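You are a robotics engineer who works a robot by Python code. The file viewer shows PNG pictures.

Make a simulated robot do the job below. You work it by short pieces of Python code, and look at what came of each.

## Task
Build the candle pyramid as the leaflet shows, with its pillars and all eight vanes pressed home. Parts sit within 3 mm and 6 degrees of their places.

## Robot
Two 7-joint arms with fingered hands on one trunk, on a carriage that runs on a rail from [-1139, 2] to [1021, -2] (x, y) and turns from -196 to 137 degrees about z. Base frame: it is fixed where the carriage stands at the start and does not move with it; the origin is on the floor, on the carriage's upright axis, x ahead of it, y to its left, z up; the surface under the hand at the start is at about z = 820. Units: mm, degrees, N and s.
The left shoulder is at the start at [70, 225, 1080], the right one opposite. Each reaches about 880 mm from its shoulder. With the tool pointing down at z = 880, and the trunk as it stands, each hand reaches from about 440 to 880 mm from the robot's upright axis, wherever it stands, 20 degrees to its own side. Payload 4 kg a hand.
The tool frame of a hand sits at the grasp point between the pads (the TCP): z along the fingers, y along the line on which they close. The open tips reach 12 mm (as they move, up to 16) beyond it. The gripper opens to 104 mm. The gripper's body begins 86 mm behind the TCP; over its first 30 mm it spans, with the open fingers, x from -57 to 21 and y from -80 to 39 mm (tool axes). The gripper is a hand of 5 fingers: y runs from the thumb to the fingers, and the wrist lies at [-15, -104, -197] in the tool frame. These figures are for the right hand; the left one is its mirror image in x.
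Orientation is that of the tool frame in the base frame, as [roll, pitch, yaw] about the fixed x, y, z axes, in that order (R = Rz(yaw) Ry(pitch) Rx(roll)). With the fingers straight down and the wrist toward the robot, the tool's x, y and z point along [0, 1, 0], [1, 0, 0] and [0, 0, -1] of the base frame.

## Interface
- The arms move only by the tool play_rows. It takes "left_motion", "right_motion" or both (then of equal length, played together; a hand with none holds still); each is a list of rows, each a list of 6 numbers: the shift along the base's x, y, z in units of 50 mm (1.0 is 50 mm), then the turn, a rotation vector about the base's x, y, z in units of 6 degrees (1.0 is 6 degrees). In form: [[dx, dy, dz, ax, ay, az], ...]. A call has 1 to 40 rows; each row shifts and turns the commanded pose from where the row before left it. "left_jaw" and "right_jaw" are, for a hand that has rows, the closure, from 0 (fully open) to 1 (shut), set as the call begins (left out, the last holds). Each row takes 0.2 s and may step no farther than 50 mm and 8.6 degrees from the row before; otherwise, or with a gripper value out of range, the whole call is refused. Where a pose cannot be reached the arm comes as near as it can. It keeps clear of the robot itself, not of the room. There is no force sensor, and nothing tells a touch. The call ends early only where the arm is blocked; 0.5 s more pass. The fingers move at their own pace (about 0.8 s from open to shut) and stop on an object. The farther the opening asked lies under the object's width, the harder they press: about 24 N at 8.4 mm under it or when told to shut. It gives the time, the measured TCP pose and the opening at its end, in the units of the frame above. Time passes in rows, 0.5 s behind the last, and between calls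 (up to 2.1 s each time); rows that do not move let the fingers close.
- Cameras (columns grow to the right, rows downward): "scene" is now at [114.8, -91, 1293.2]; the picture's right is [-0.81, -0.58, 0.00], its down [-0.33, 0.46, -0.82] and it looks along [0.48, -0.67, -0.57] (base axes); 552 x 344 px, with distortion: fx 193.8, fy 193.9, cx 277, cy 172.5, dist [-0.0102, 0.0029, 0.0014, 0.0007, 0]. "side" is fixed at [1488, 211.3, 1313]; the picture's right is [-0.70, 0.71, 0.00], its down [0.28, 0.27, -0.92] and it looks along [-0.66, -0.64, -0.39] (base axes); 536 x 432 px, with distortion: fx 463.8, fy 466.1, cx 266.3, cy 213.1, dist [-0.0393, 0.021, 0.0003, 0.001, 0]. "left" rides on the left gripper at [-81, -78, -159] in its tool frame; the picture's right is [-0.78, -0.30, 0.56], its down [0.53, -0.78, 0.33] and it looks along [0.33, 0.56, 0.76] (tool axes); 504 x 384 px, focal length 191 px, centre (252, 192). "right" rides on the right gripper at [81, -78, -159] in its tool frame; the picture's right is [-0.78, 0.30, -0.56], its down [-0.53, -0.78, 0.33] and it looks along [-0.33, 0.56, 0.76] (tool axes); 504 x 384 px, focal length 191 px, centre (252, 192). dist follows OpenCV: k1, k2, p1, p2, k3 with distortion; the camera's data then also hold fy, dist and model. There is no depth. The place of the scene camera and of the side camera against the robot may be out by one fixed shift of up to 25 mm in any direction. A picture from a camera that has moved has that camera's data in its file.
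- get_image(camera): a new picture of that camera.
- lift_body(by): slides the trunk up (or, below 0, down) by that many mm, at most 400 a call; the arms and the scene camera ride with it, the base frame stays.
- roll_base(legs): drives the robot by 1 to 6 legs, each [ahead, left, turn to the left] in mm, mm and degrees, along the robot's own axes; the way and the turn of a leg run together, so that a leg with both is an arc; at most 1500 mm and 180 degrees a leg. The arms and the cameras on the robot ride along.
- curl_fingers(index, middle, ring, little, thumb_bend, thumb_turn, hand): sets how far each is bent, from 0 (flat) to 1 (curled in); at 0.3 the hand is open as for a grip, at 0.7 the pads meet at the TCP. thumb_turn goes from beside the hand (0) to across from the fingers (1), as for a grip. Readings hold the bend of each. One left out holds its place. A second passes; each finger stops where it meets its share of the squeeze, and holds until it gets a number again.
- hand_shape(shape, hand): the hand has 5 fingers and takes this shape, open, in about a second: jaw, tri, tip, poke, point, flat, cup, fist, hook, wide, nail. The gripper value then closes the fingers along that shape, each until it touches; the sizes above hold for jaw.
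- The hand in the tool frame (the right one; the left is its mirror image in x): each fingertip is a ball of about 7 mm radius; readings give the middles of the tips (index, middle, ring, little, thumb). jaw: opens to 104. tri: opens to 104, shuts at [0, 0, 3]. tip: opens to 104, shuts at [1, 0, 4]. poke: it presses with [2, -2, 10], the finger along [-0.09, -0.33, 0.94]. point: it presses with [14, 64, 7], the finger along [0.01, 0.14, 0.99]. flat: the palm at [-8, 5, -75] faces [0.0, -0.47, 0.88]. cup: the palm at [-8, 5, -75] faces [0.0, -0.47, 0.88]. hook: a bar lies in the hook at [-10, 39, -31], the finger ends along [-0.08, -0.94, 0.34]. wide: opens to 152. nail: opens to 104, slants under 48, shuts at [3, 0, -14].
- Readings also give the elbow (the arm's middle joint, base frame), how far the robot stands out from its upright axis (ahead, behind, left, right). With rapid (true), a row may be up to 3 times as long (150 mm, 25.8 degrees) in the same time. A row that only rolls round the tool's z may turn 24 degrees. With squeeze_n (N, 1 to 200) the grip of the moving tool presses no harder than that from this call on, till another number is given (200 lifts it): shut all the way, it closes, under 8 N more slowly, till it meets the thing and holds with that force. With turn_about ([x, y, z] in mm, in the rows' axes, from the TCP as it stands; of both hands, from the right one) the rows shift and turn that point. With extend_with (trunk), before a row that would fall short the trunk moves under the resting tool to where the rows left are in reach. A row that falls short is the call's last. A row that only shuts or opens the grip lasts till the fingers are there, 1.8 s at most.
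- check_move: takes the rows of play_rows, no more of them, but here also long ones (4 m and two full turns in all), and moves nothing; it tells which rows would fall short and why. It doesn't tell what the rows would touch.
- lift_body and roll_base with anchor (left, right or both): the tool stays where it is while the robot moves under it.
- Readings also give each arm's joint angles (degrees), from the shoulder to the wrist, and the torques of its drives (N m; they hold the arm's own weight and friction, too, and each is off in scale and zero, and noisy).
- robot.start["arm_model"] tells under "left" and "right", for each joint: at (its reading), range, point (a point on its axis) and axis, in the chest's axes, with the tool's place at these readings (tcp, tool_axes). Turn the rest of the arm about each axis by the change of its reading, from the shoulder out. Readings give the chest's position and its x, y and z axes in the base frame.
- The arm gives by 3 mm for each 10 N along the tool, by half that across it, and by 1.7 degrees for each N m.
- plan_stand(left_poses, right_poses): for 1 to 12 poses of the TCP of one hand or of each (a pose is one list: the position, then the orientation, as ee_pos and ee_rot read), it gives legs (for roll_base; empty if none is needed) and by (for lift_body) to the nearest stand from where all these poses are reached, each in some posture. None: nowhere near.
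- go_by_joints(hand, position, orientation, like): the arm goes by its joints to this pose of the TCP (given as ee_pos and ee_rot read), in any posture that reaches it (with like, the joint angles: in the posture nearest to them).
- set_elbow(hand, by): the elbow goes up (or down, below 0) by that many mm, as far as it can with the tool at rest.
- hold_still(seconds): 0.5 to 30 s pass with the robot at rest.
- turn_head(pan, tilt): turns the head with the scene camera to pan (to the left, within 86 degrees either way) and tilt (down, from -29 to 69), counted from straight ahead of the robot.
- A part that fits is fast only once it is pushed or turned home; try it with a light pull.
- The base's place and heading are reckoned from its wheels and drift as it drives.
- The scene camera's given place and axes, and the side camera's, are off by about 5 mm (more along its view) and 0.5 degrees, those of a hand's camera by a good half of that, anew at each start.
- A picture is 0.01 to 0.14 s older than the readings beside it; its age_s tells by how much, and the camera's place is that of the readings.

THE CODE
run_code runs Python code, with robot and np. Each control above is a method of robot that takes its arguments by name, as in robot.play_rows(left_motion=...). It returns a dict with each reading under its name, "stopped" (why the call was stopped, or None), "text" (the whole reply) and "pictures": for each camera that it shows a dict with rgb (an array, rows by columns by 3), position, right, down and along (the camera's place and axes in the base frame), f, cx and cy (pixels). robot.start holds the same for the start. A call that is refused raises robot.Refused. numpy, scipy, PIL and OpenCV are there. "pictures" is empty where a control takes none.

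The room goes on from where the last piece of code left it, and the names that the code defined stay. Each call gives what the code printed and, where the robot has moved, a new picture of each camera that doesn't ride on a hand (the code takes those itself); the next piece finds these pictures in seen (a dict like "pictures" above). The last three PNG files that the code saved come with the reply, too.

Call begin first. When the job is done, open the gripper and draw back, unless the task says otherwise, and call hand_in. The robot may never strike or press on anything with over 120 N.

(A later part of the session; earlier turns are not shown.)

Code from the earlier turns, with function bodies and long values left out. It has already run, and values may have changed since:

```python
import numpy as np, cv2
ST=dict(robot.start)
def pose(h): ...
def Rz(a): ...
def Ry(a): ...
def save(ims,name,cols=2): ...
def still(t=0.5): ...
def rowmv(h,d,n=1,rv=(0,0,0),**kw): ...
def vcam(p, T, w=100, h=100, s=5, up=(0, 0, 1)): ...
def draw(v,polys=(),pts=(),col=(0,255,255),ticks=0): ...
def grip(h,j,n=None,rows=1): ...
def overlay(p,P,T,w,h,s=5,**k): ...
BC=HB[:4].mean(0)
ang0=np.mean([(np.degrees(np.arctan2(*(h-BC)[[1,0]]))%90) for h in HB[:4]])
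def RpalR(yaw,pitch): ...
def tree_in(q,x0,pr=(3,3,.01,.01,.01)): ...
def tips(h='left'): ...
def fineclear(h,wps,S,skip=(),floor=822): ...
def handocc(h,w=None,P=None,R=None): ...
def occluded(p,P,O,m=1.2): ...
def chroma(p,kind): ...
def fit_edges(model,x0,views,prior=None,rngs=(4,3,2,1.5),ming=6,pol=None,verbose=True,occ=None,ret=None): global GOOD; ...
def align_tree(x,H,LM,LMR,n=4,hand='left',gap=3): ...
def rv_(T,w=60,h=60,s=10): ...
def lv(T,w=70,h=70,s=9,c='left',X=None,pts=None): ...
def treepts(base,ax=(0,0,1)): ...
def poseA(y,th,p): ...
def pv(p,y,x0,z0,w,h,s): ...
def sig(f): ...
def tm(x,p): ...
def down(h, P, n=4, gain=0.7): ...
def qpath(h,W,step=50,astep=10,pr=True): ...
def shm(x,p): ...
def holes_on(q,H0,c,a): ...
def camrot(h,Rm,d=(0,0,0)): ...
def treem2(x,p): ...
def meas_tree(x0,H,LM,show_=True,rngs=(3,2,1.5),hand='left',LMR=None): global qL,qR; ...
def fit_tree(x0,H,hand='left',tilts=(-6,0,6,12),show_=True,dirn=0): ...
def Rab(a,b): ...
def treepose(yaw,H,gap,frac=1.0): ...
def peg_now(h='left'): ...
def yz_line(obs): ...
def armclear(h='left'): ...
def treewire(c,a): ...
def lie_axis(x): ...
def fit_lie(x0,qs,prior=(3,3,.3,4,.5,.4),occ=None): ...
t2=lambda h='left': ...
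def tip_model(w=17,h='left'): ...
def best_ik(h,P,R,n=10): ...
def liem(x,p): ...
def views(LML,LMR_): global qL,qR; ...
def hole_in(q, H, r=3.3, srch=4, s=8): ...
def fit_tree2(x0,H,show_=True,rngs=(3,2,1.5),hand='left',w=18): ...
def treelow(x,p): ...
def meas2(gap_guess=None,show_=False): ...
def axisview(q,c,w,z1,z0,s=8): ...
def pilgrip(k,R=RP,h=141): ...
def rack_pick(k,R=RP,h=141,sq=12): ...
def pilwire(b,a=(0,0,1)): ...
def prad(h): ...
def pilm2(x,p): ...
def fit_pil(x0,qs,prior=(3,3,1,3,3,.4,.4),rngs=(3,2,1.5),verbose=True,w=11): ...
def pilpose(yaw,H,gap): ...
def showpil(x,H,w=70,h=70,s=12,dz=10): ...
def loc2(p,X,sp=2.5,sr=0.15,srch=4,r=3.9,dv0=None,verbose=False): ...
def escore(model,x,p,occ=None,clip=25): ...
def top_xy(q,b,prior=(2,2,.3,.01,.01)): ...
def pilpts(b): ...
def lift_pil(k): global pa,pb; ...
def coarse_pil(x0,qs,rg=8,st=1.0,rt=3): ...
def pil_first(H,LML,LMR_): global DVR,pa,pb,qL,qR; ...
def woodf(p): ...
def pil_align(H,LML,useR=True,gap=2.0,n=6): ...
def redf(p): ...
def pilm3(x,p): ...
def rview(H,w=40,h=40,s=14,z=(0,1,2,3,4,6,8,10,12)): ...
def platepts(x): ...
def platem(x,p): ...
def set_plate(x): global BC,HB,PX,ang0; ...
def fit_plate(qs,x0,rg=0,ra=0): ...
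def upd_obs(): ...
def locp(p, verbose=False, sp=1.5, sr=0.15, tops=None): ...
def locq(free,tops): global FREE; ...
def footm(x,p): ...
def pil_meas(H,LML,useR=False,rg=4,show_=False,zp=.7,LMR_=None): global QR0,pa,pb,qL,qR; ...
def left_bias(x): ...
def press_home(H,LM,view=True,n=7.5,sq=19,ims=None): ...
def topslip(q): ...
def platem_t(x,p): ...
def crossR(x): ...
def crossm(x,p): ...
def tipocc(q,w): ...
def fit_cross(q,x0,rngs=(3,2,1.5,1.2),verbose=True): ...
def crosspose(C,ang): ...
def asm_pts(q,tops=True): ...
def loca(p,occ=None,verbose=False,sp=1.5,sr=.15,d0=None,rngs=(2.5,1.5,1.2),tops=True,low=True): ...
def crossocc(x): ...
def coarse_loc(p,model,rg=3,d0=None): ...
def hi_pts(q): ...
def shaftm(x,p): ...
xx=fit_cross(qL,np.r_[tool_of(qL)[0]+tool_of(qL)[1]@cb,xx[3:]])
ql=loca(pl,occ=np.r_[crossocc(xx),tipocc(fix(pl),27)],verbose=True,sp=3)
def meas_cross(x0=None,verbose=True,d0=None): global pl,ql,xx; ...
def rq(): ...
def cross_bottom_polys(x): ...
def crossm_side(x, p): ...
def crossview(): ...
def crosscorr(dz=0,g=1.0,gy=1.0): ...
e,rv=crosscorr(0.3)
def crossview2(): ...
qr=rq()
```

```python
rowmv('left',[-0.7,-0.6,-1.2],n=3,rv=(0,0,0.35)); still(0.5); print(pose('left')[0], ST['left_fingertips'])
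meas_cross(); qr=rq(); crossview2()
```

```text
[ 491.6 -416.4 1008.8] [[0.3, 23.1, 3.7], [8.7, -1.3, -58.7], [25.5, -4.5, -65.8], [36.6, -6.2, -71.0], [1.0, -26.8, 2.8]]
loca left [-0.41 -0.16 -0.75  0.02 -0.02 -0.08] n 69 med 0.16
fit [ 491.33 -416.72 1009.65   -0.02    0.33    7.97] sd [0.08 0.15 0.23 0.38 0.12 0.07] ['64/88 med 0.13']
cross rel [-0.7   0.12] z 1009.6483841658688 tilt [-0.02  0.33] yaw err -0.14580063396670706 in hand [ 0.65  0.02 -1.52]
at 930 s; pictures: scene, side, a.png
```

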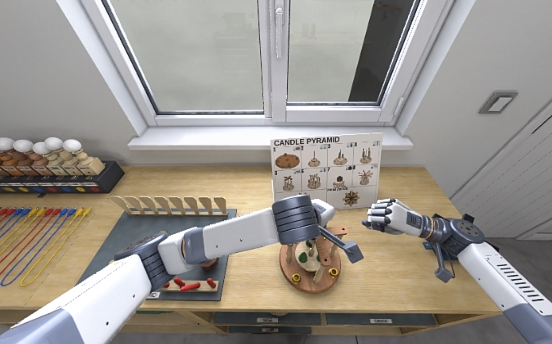

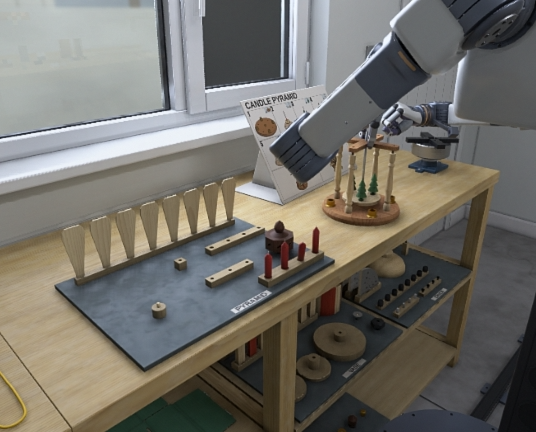

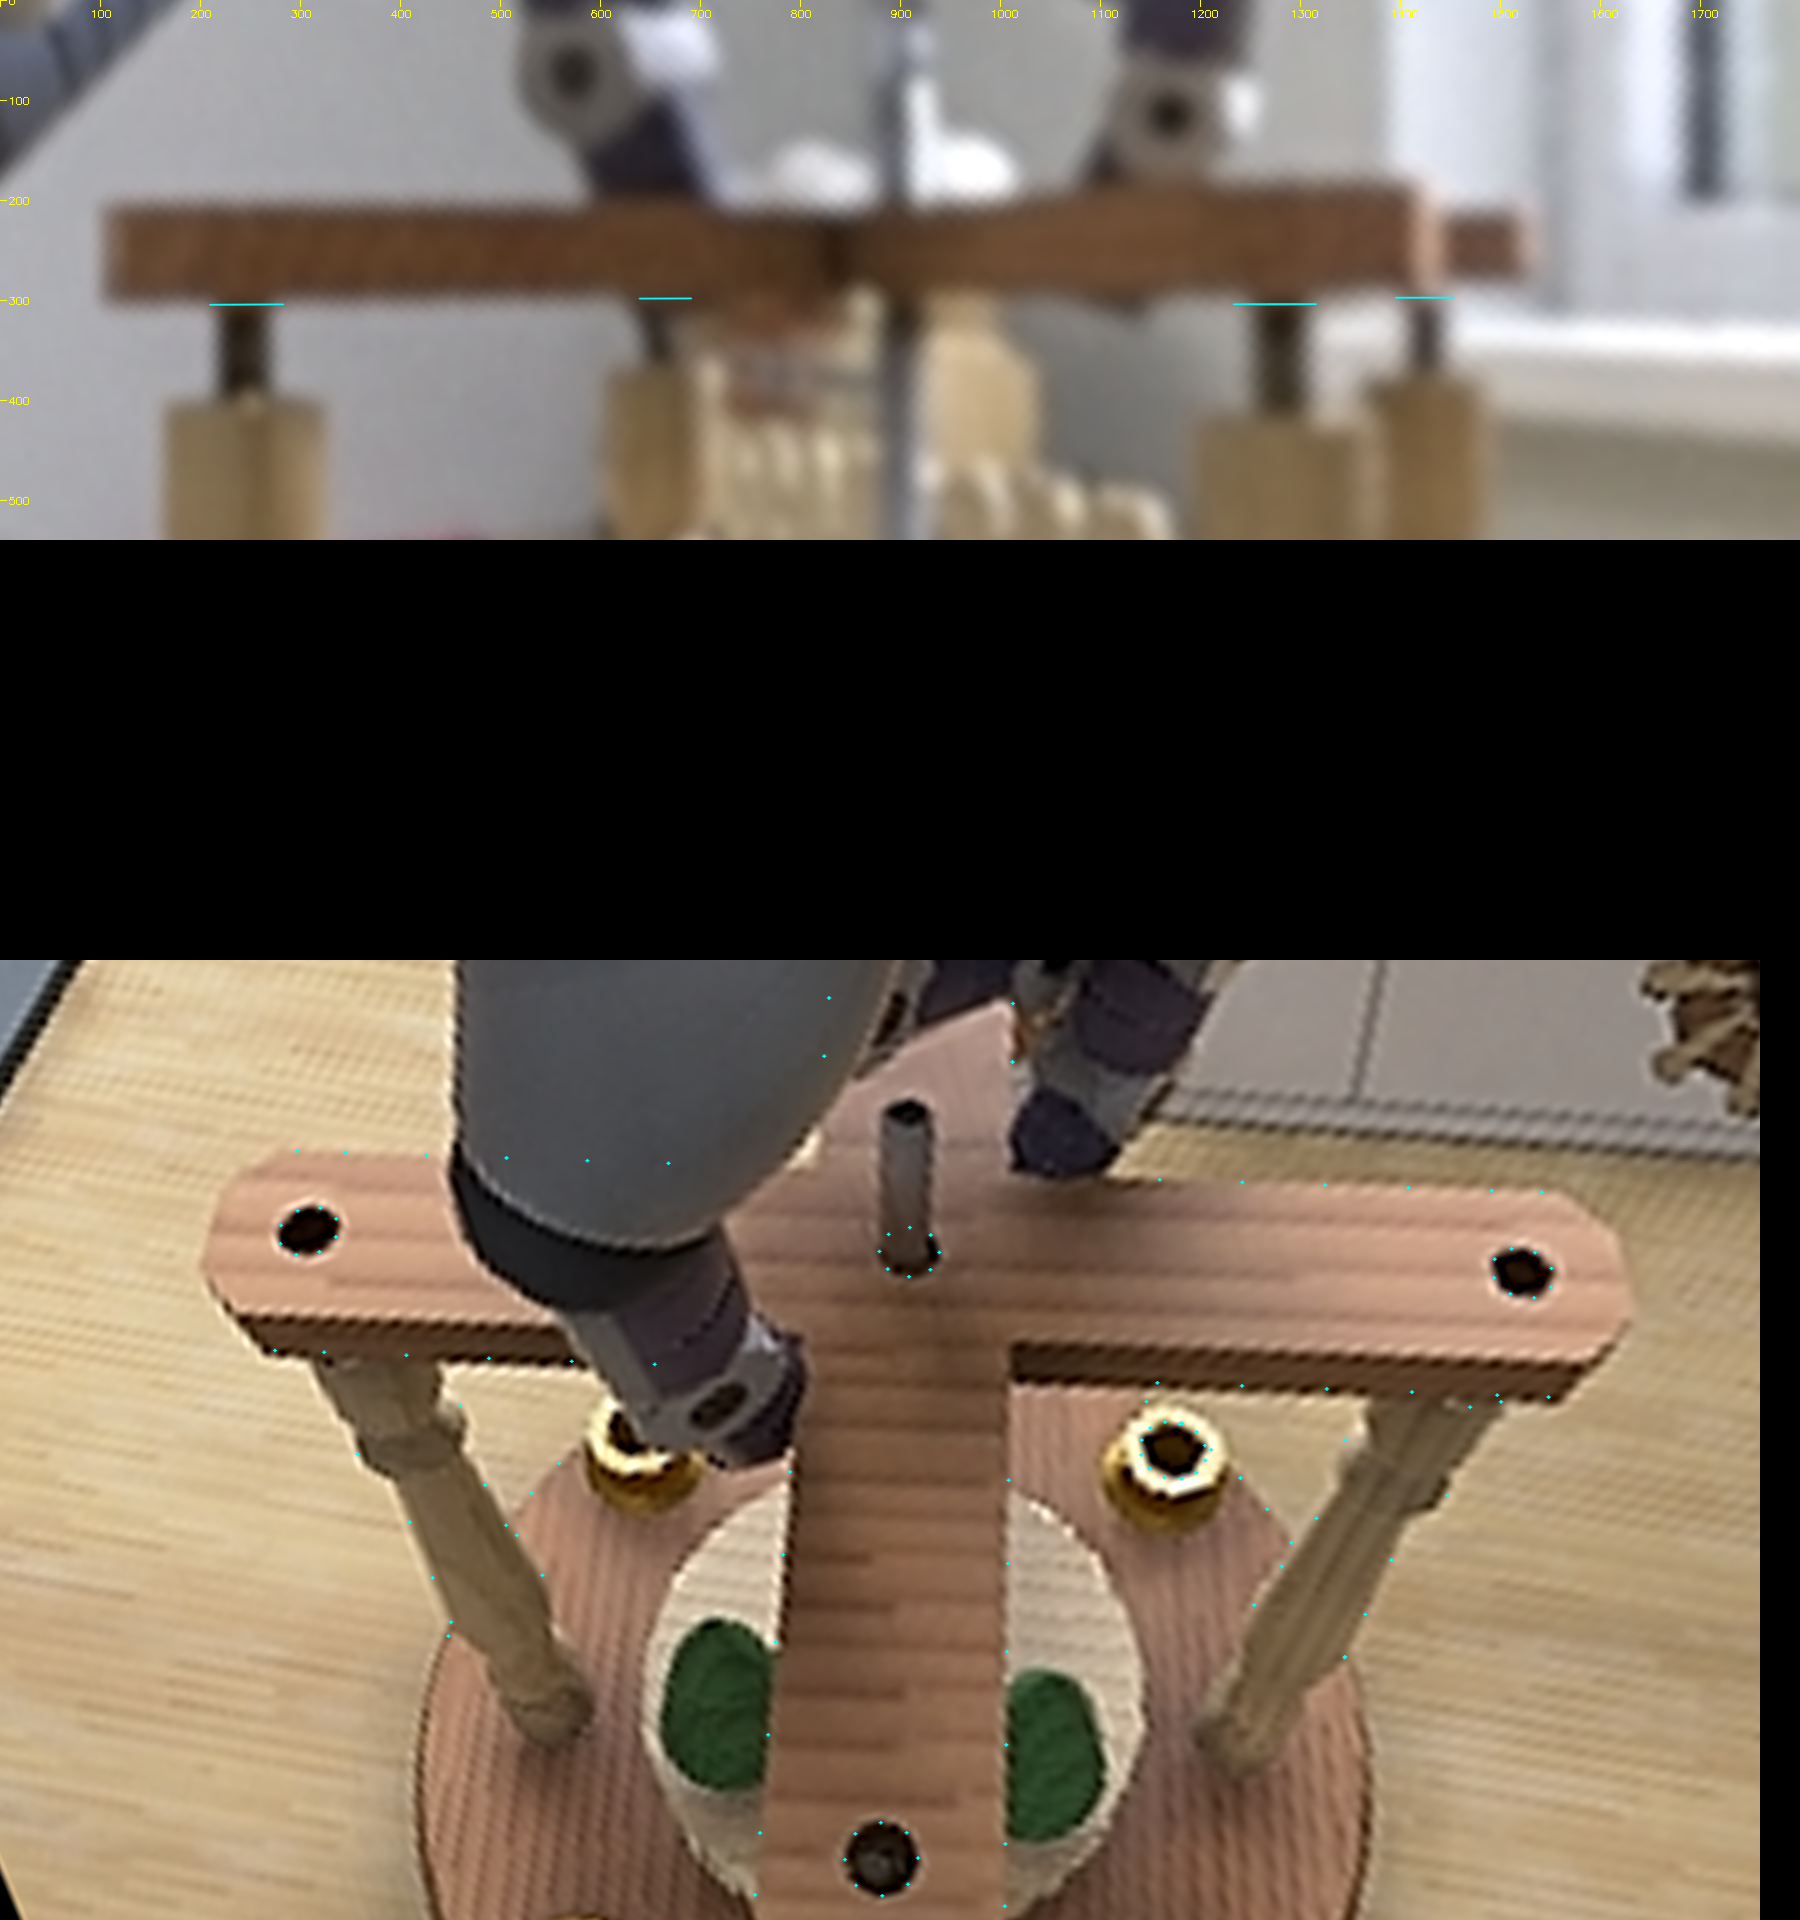

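```python
rowmv('left',[0.3,0.2,-2.5],n=4); still(0.5); print(pose('left')[0], ST['left_fingertips'])
meas_cross(); qr=rq(); crossview2()
```

```text
[ 490.8 -416.6 1007.3] [[0.3, 23.1, 3.7], [8.7, -1.3, -58.7], [25.5, -4.5, -65.8], [36.6, -6.2, -71.0], [1.0, -26.8, 2.8]]
loca left [-0.46  0.25 -2.    0.11  0.07  0.23] n 69 med 0.14
fit [ 491.65 -416.92 1008.4    -0.59    1.07    8.09] sd [0.08 0.15 0.23 0.39 0.12 0.07] ['63/88 med 0.12']
cross rel [-0.38 -0.07] z 1008.4046503694041 tilt [-0.59  1.07] yaw err -0.024630809497296013 in hand [ 0.63  0.14 -1.87]
at 932 s; pictures: scene, side, a.png
```

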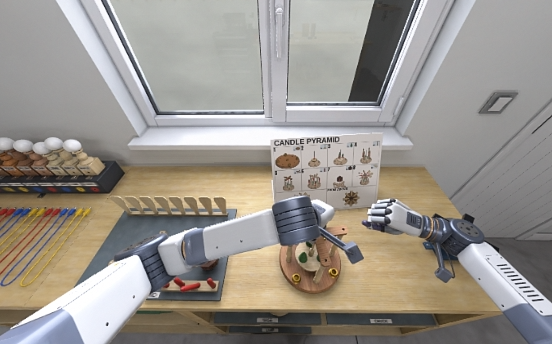

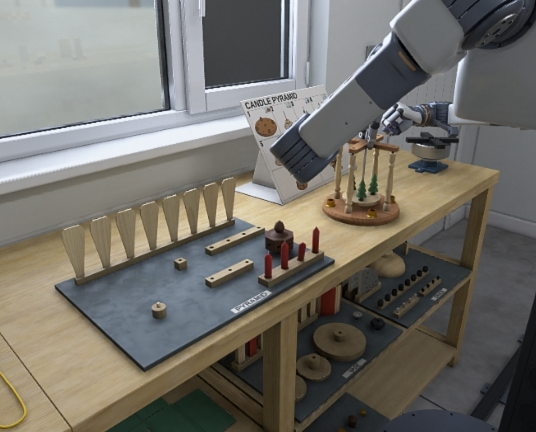

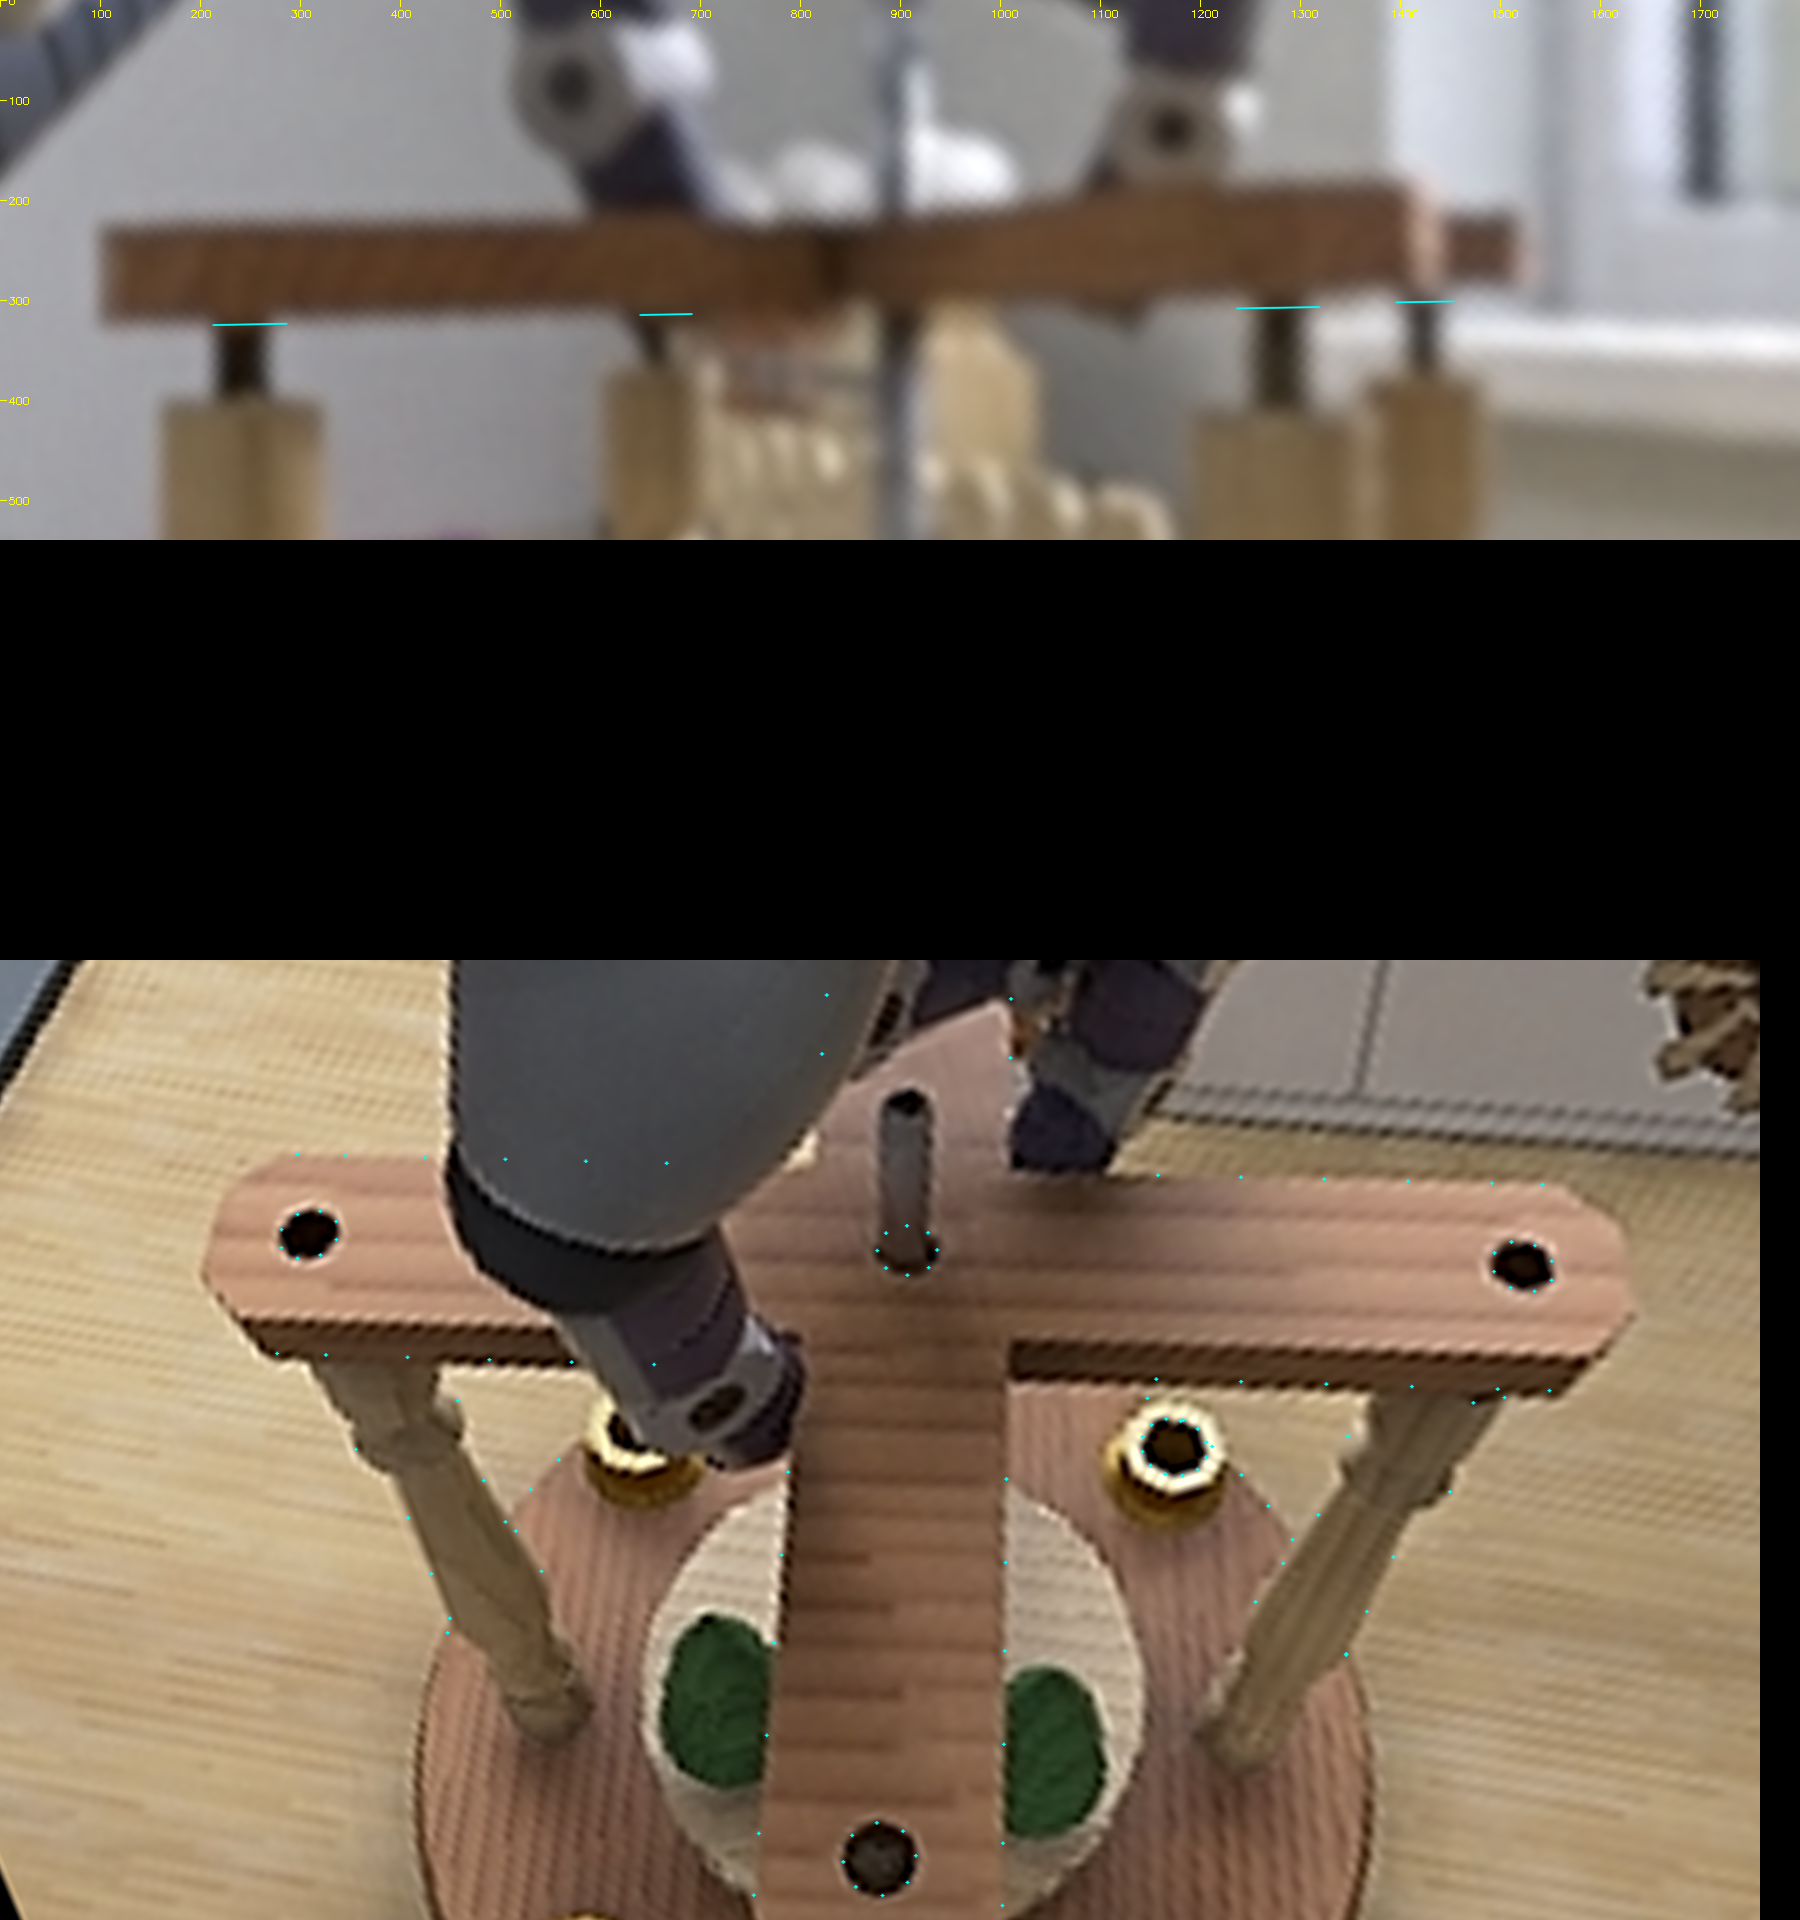

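```python
rowmv('left',[0.3,-0.3,0],n=3,rv=(0,0,0.8)); still(0.5); print(pose('left')[0], ST['left_fingertips'])
meas_cross(); qr=rq(); crossview2()
```

```text
[ 492.  -416.5 1005.9] [[0.3, 23.1, 3.7], [8.7, -1.3, -58.7], [25.5, -4.5, -65.8], [36.6, -6.2, -71.0], [1.0, -26.8, 2.8]]
loca left [-0.26  0.28  0.13  0.05  0.    0.  ] n 66 med 0.12
fit [ 492.3  -416.64 1007.43   -0.69    0.55    8.18] sd [0.07 0.15 0.23 0.38 0.12 0.07] ['62/88 med 0.12']
cross rel [0.26 0.21] z 1007.4309770453025 tilt [-0.69  0.55] yaw err 0.06867562747305378 in hand [ 0.53  0.11 -1.66]
at 933 s; pictures: scene, side, a.png
```

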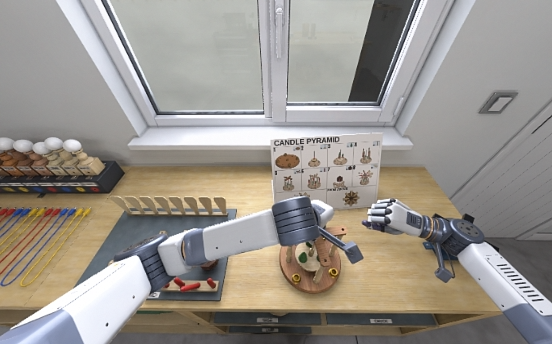

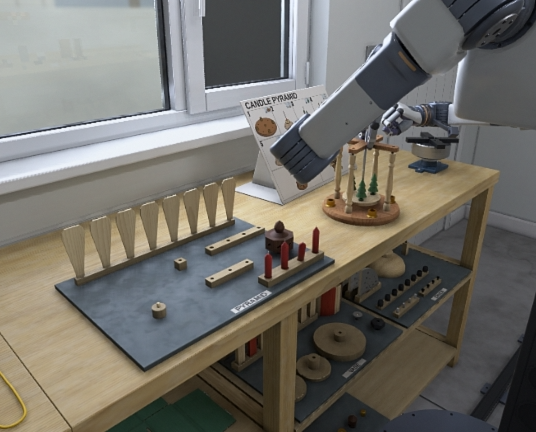

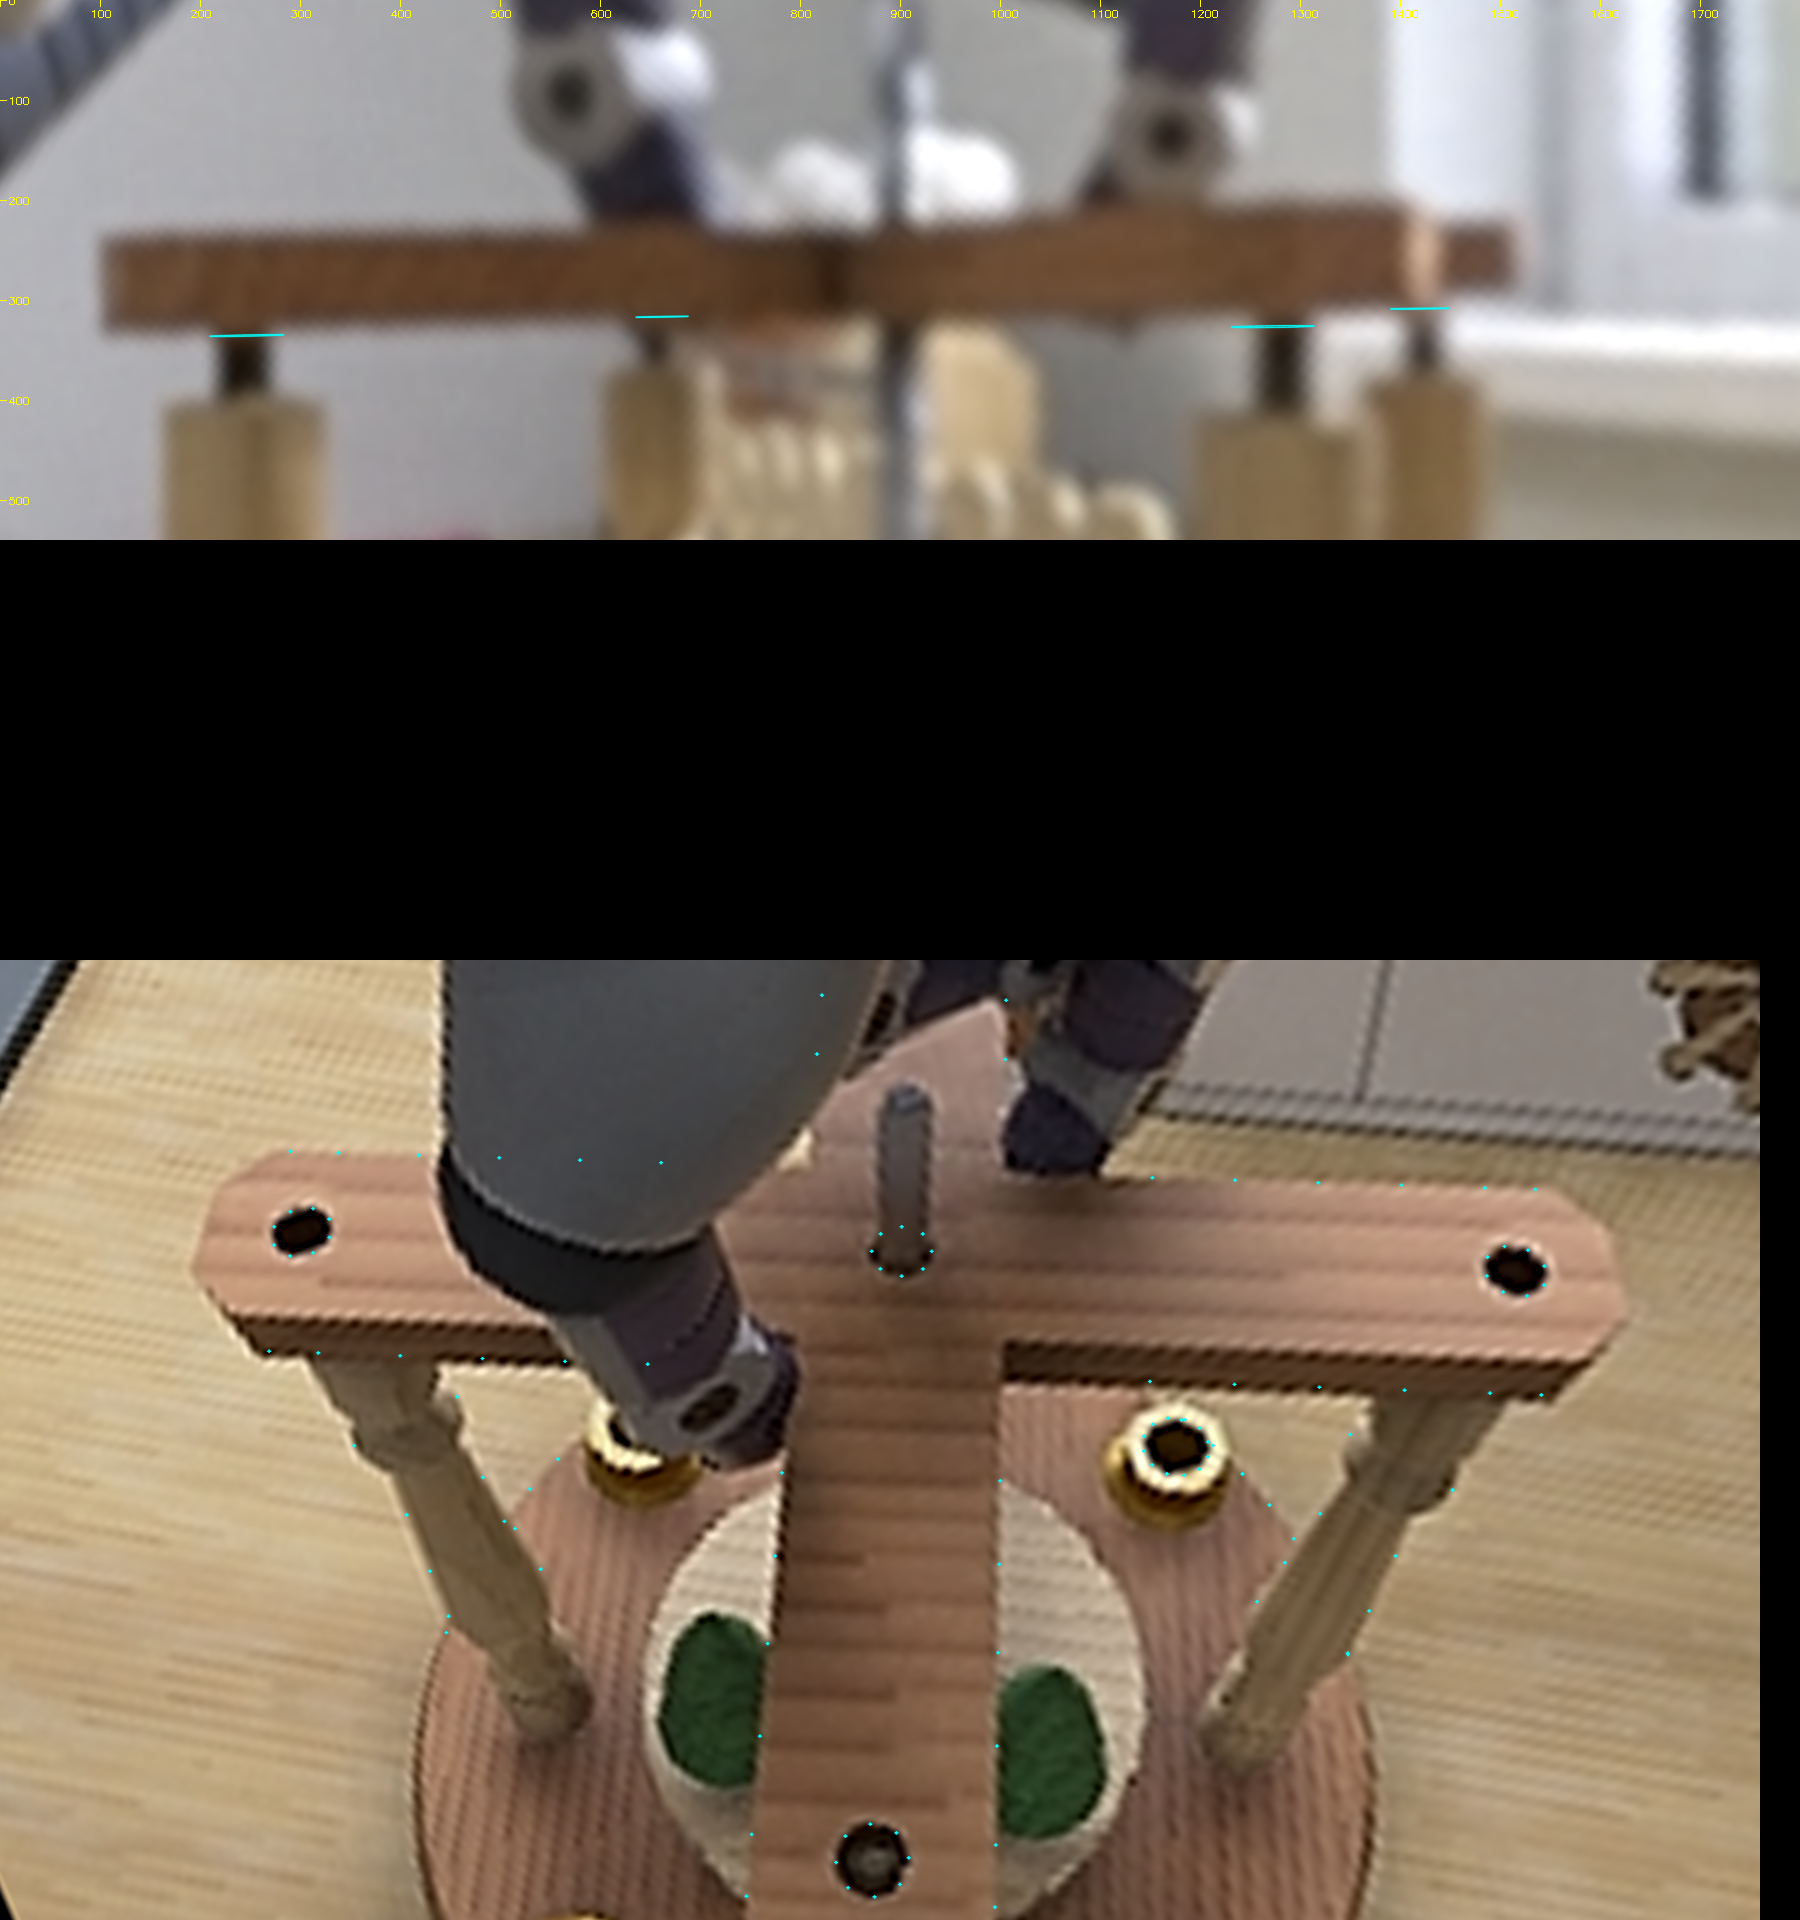

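```python
rowmv('left',[0.2,0.2,-4],n=5,rv=(0.6,-0.4,0)); still(0.5); print(pose('left')[0], ST['left_fingertips'])
meas_cross(); qr=rq(); crossview2()
```

```text
[ 493.8 -416.6 1003.1] [[0.4, 24.2, 4.6], [8.7, -1.3, -58.7], [25.5, -4.5, -65.8], [36.6, -6.2, -71.0], [1.0, -26.8, 2.8]]
loca left [-0.37  0.64 -0.43 -0.02  0.03  0.09] n 66 med 0.16
fit [ 492.04 -416.81 1004.15   -1.65   -1.72    8.29] sd [0.07 0.14 0.22 0.41 0.12 0.07] ['63/88 med 0.11']
cross rel [0.   0.04] z 1004.1469455225275 tilt [-1.65 -1.72] yaw err 0.17421074807734627 in hand [ 0.46  0.41 -1.57]
at 935 s; pictures: scene, side, a.png
```

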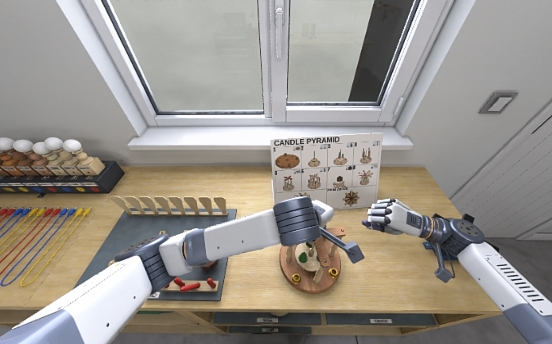

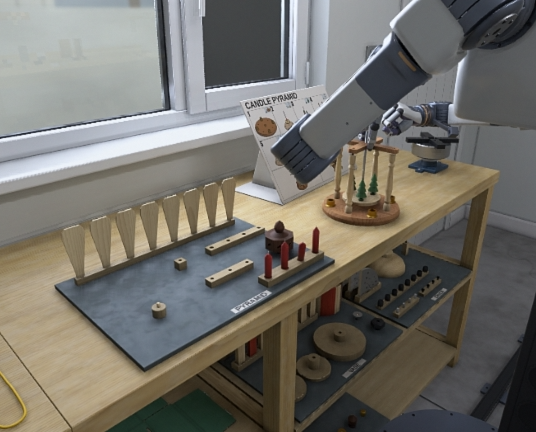

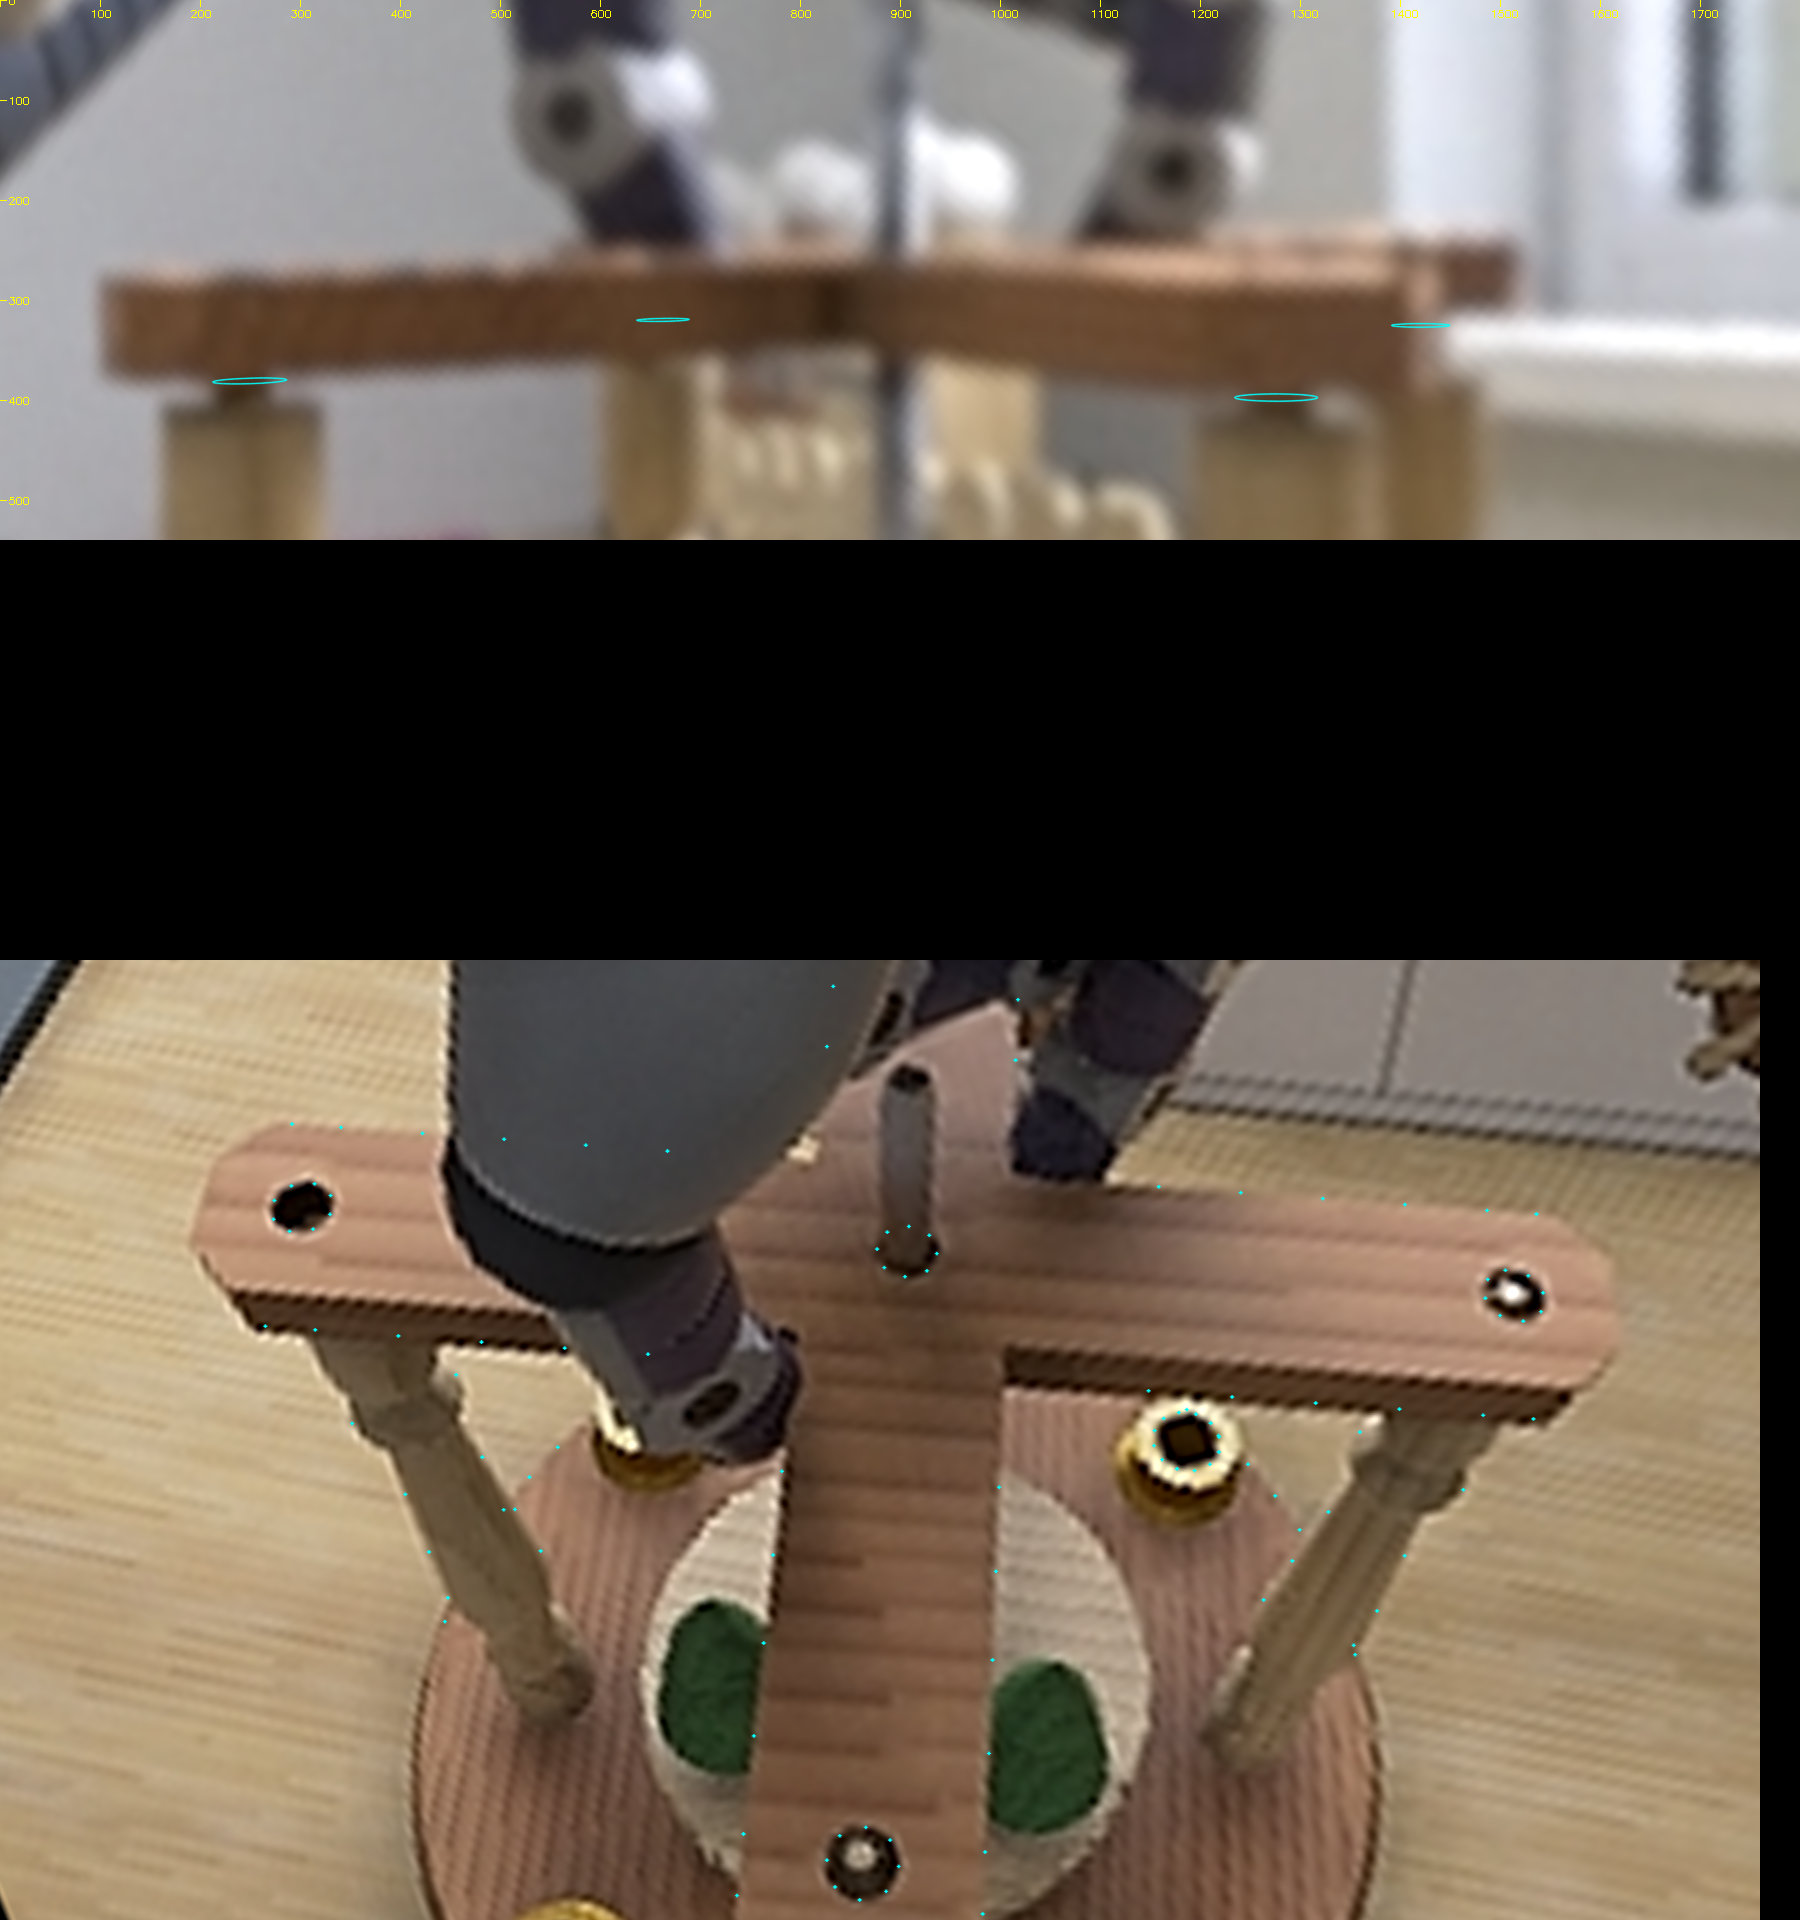

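```python
print(ST['left_finger_gap'])
grip('left',0.52,rows=3); still(0.5); print(pose('left')[0])
meas_cross(); qr=rq(); crossview2()
```

```text
34.1
gap 50.4 tips [[-0.2, 32.5, 3.8], [9.7, -3.5, -47.9], [25.6, -7.6, -55.6], [35.5, -8.6, -61.8], [0.2, -33.2, 3.0]]
[ 491.8 -418.3 1003.6]
loca left [-2.07  1.06 -0.23 -0.04  0.04  0.08] n 66 med 0.13
fit [ 491.18 -416.84 1002.23   -1.3     2.34    8.18] sd [0.09 0.17 0.27 0.44 0.15 0.08] ['62/88 med 0.28']
cross rel [-0.85  0.  ] z 1002.2261274474536 tilt [-1.3   2.34] yaw err 0.06668602739176421 in hand [ 0.88  0.32 -0.54]
at 937 s; pictures: scene, side, a.png
```

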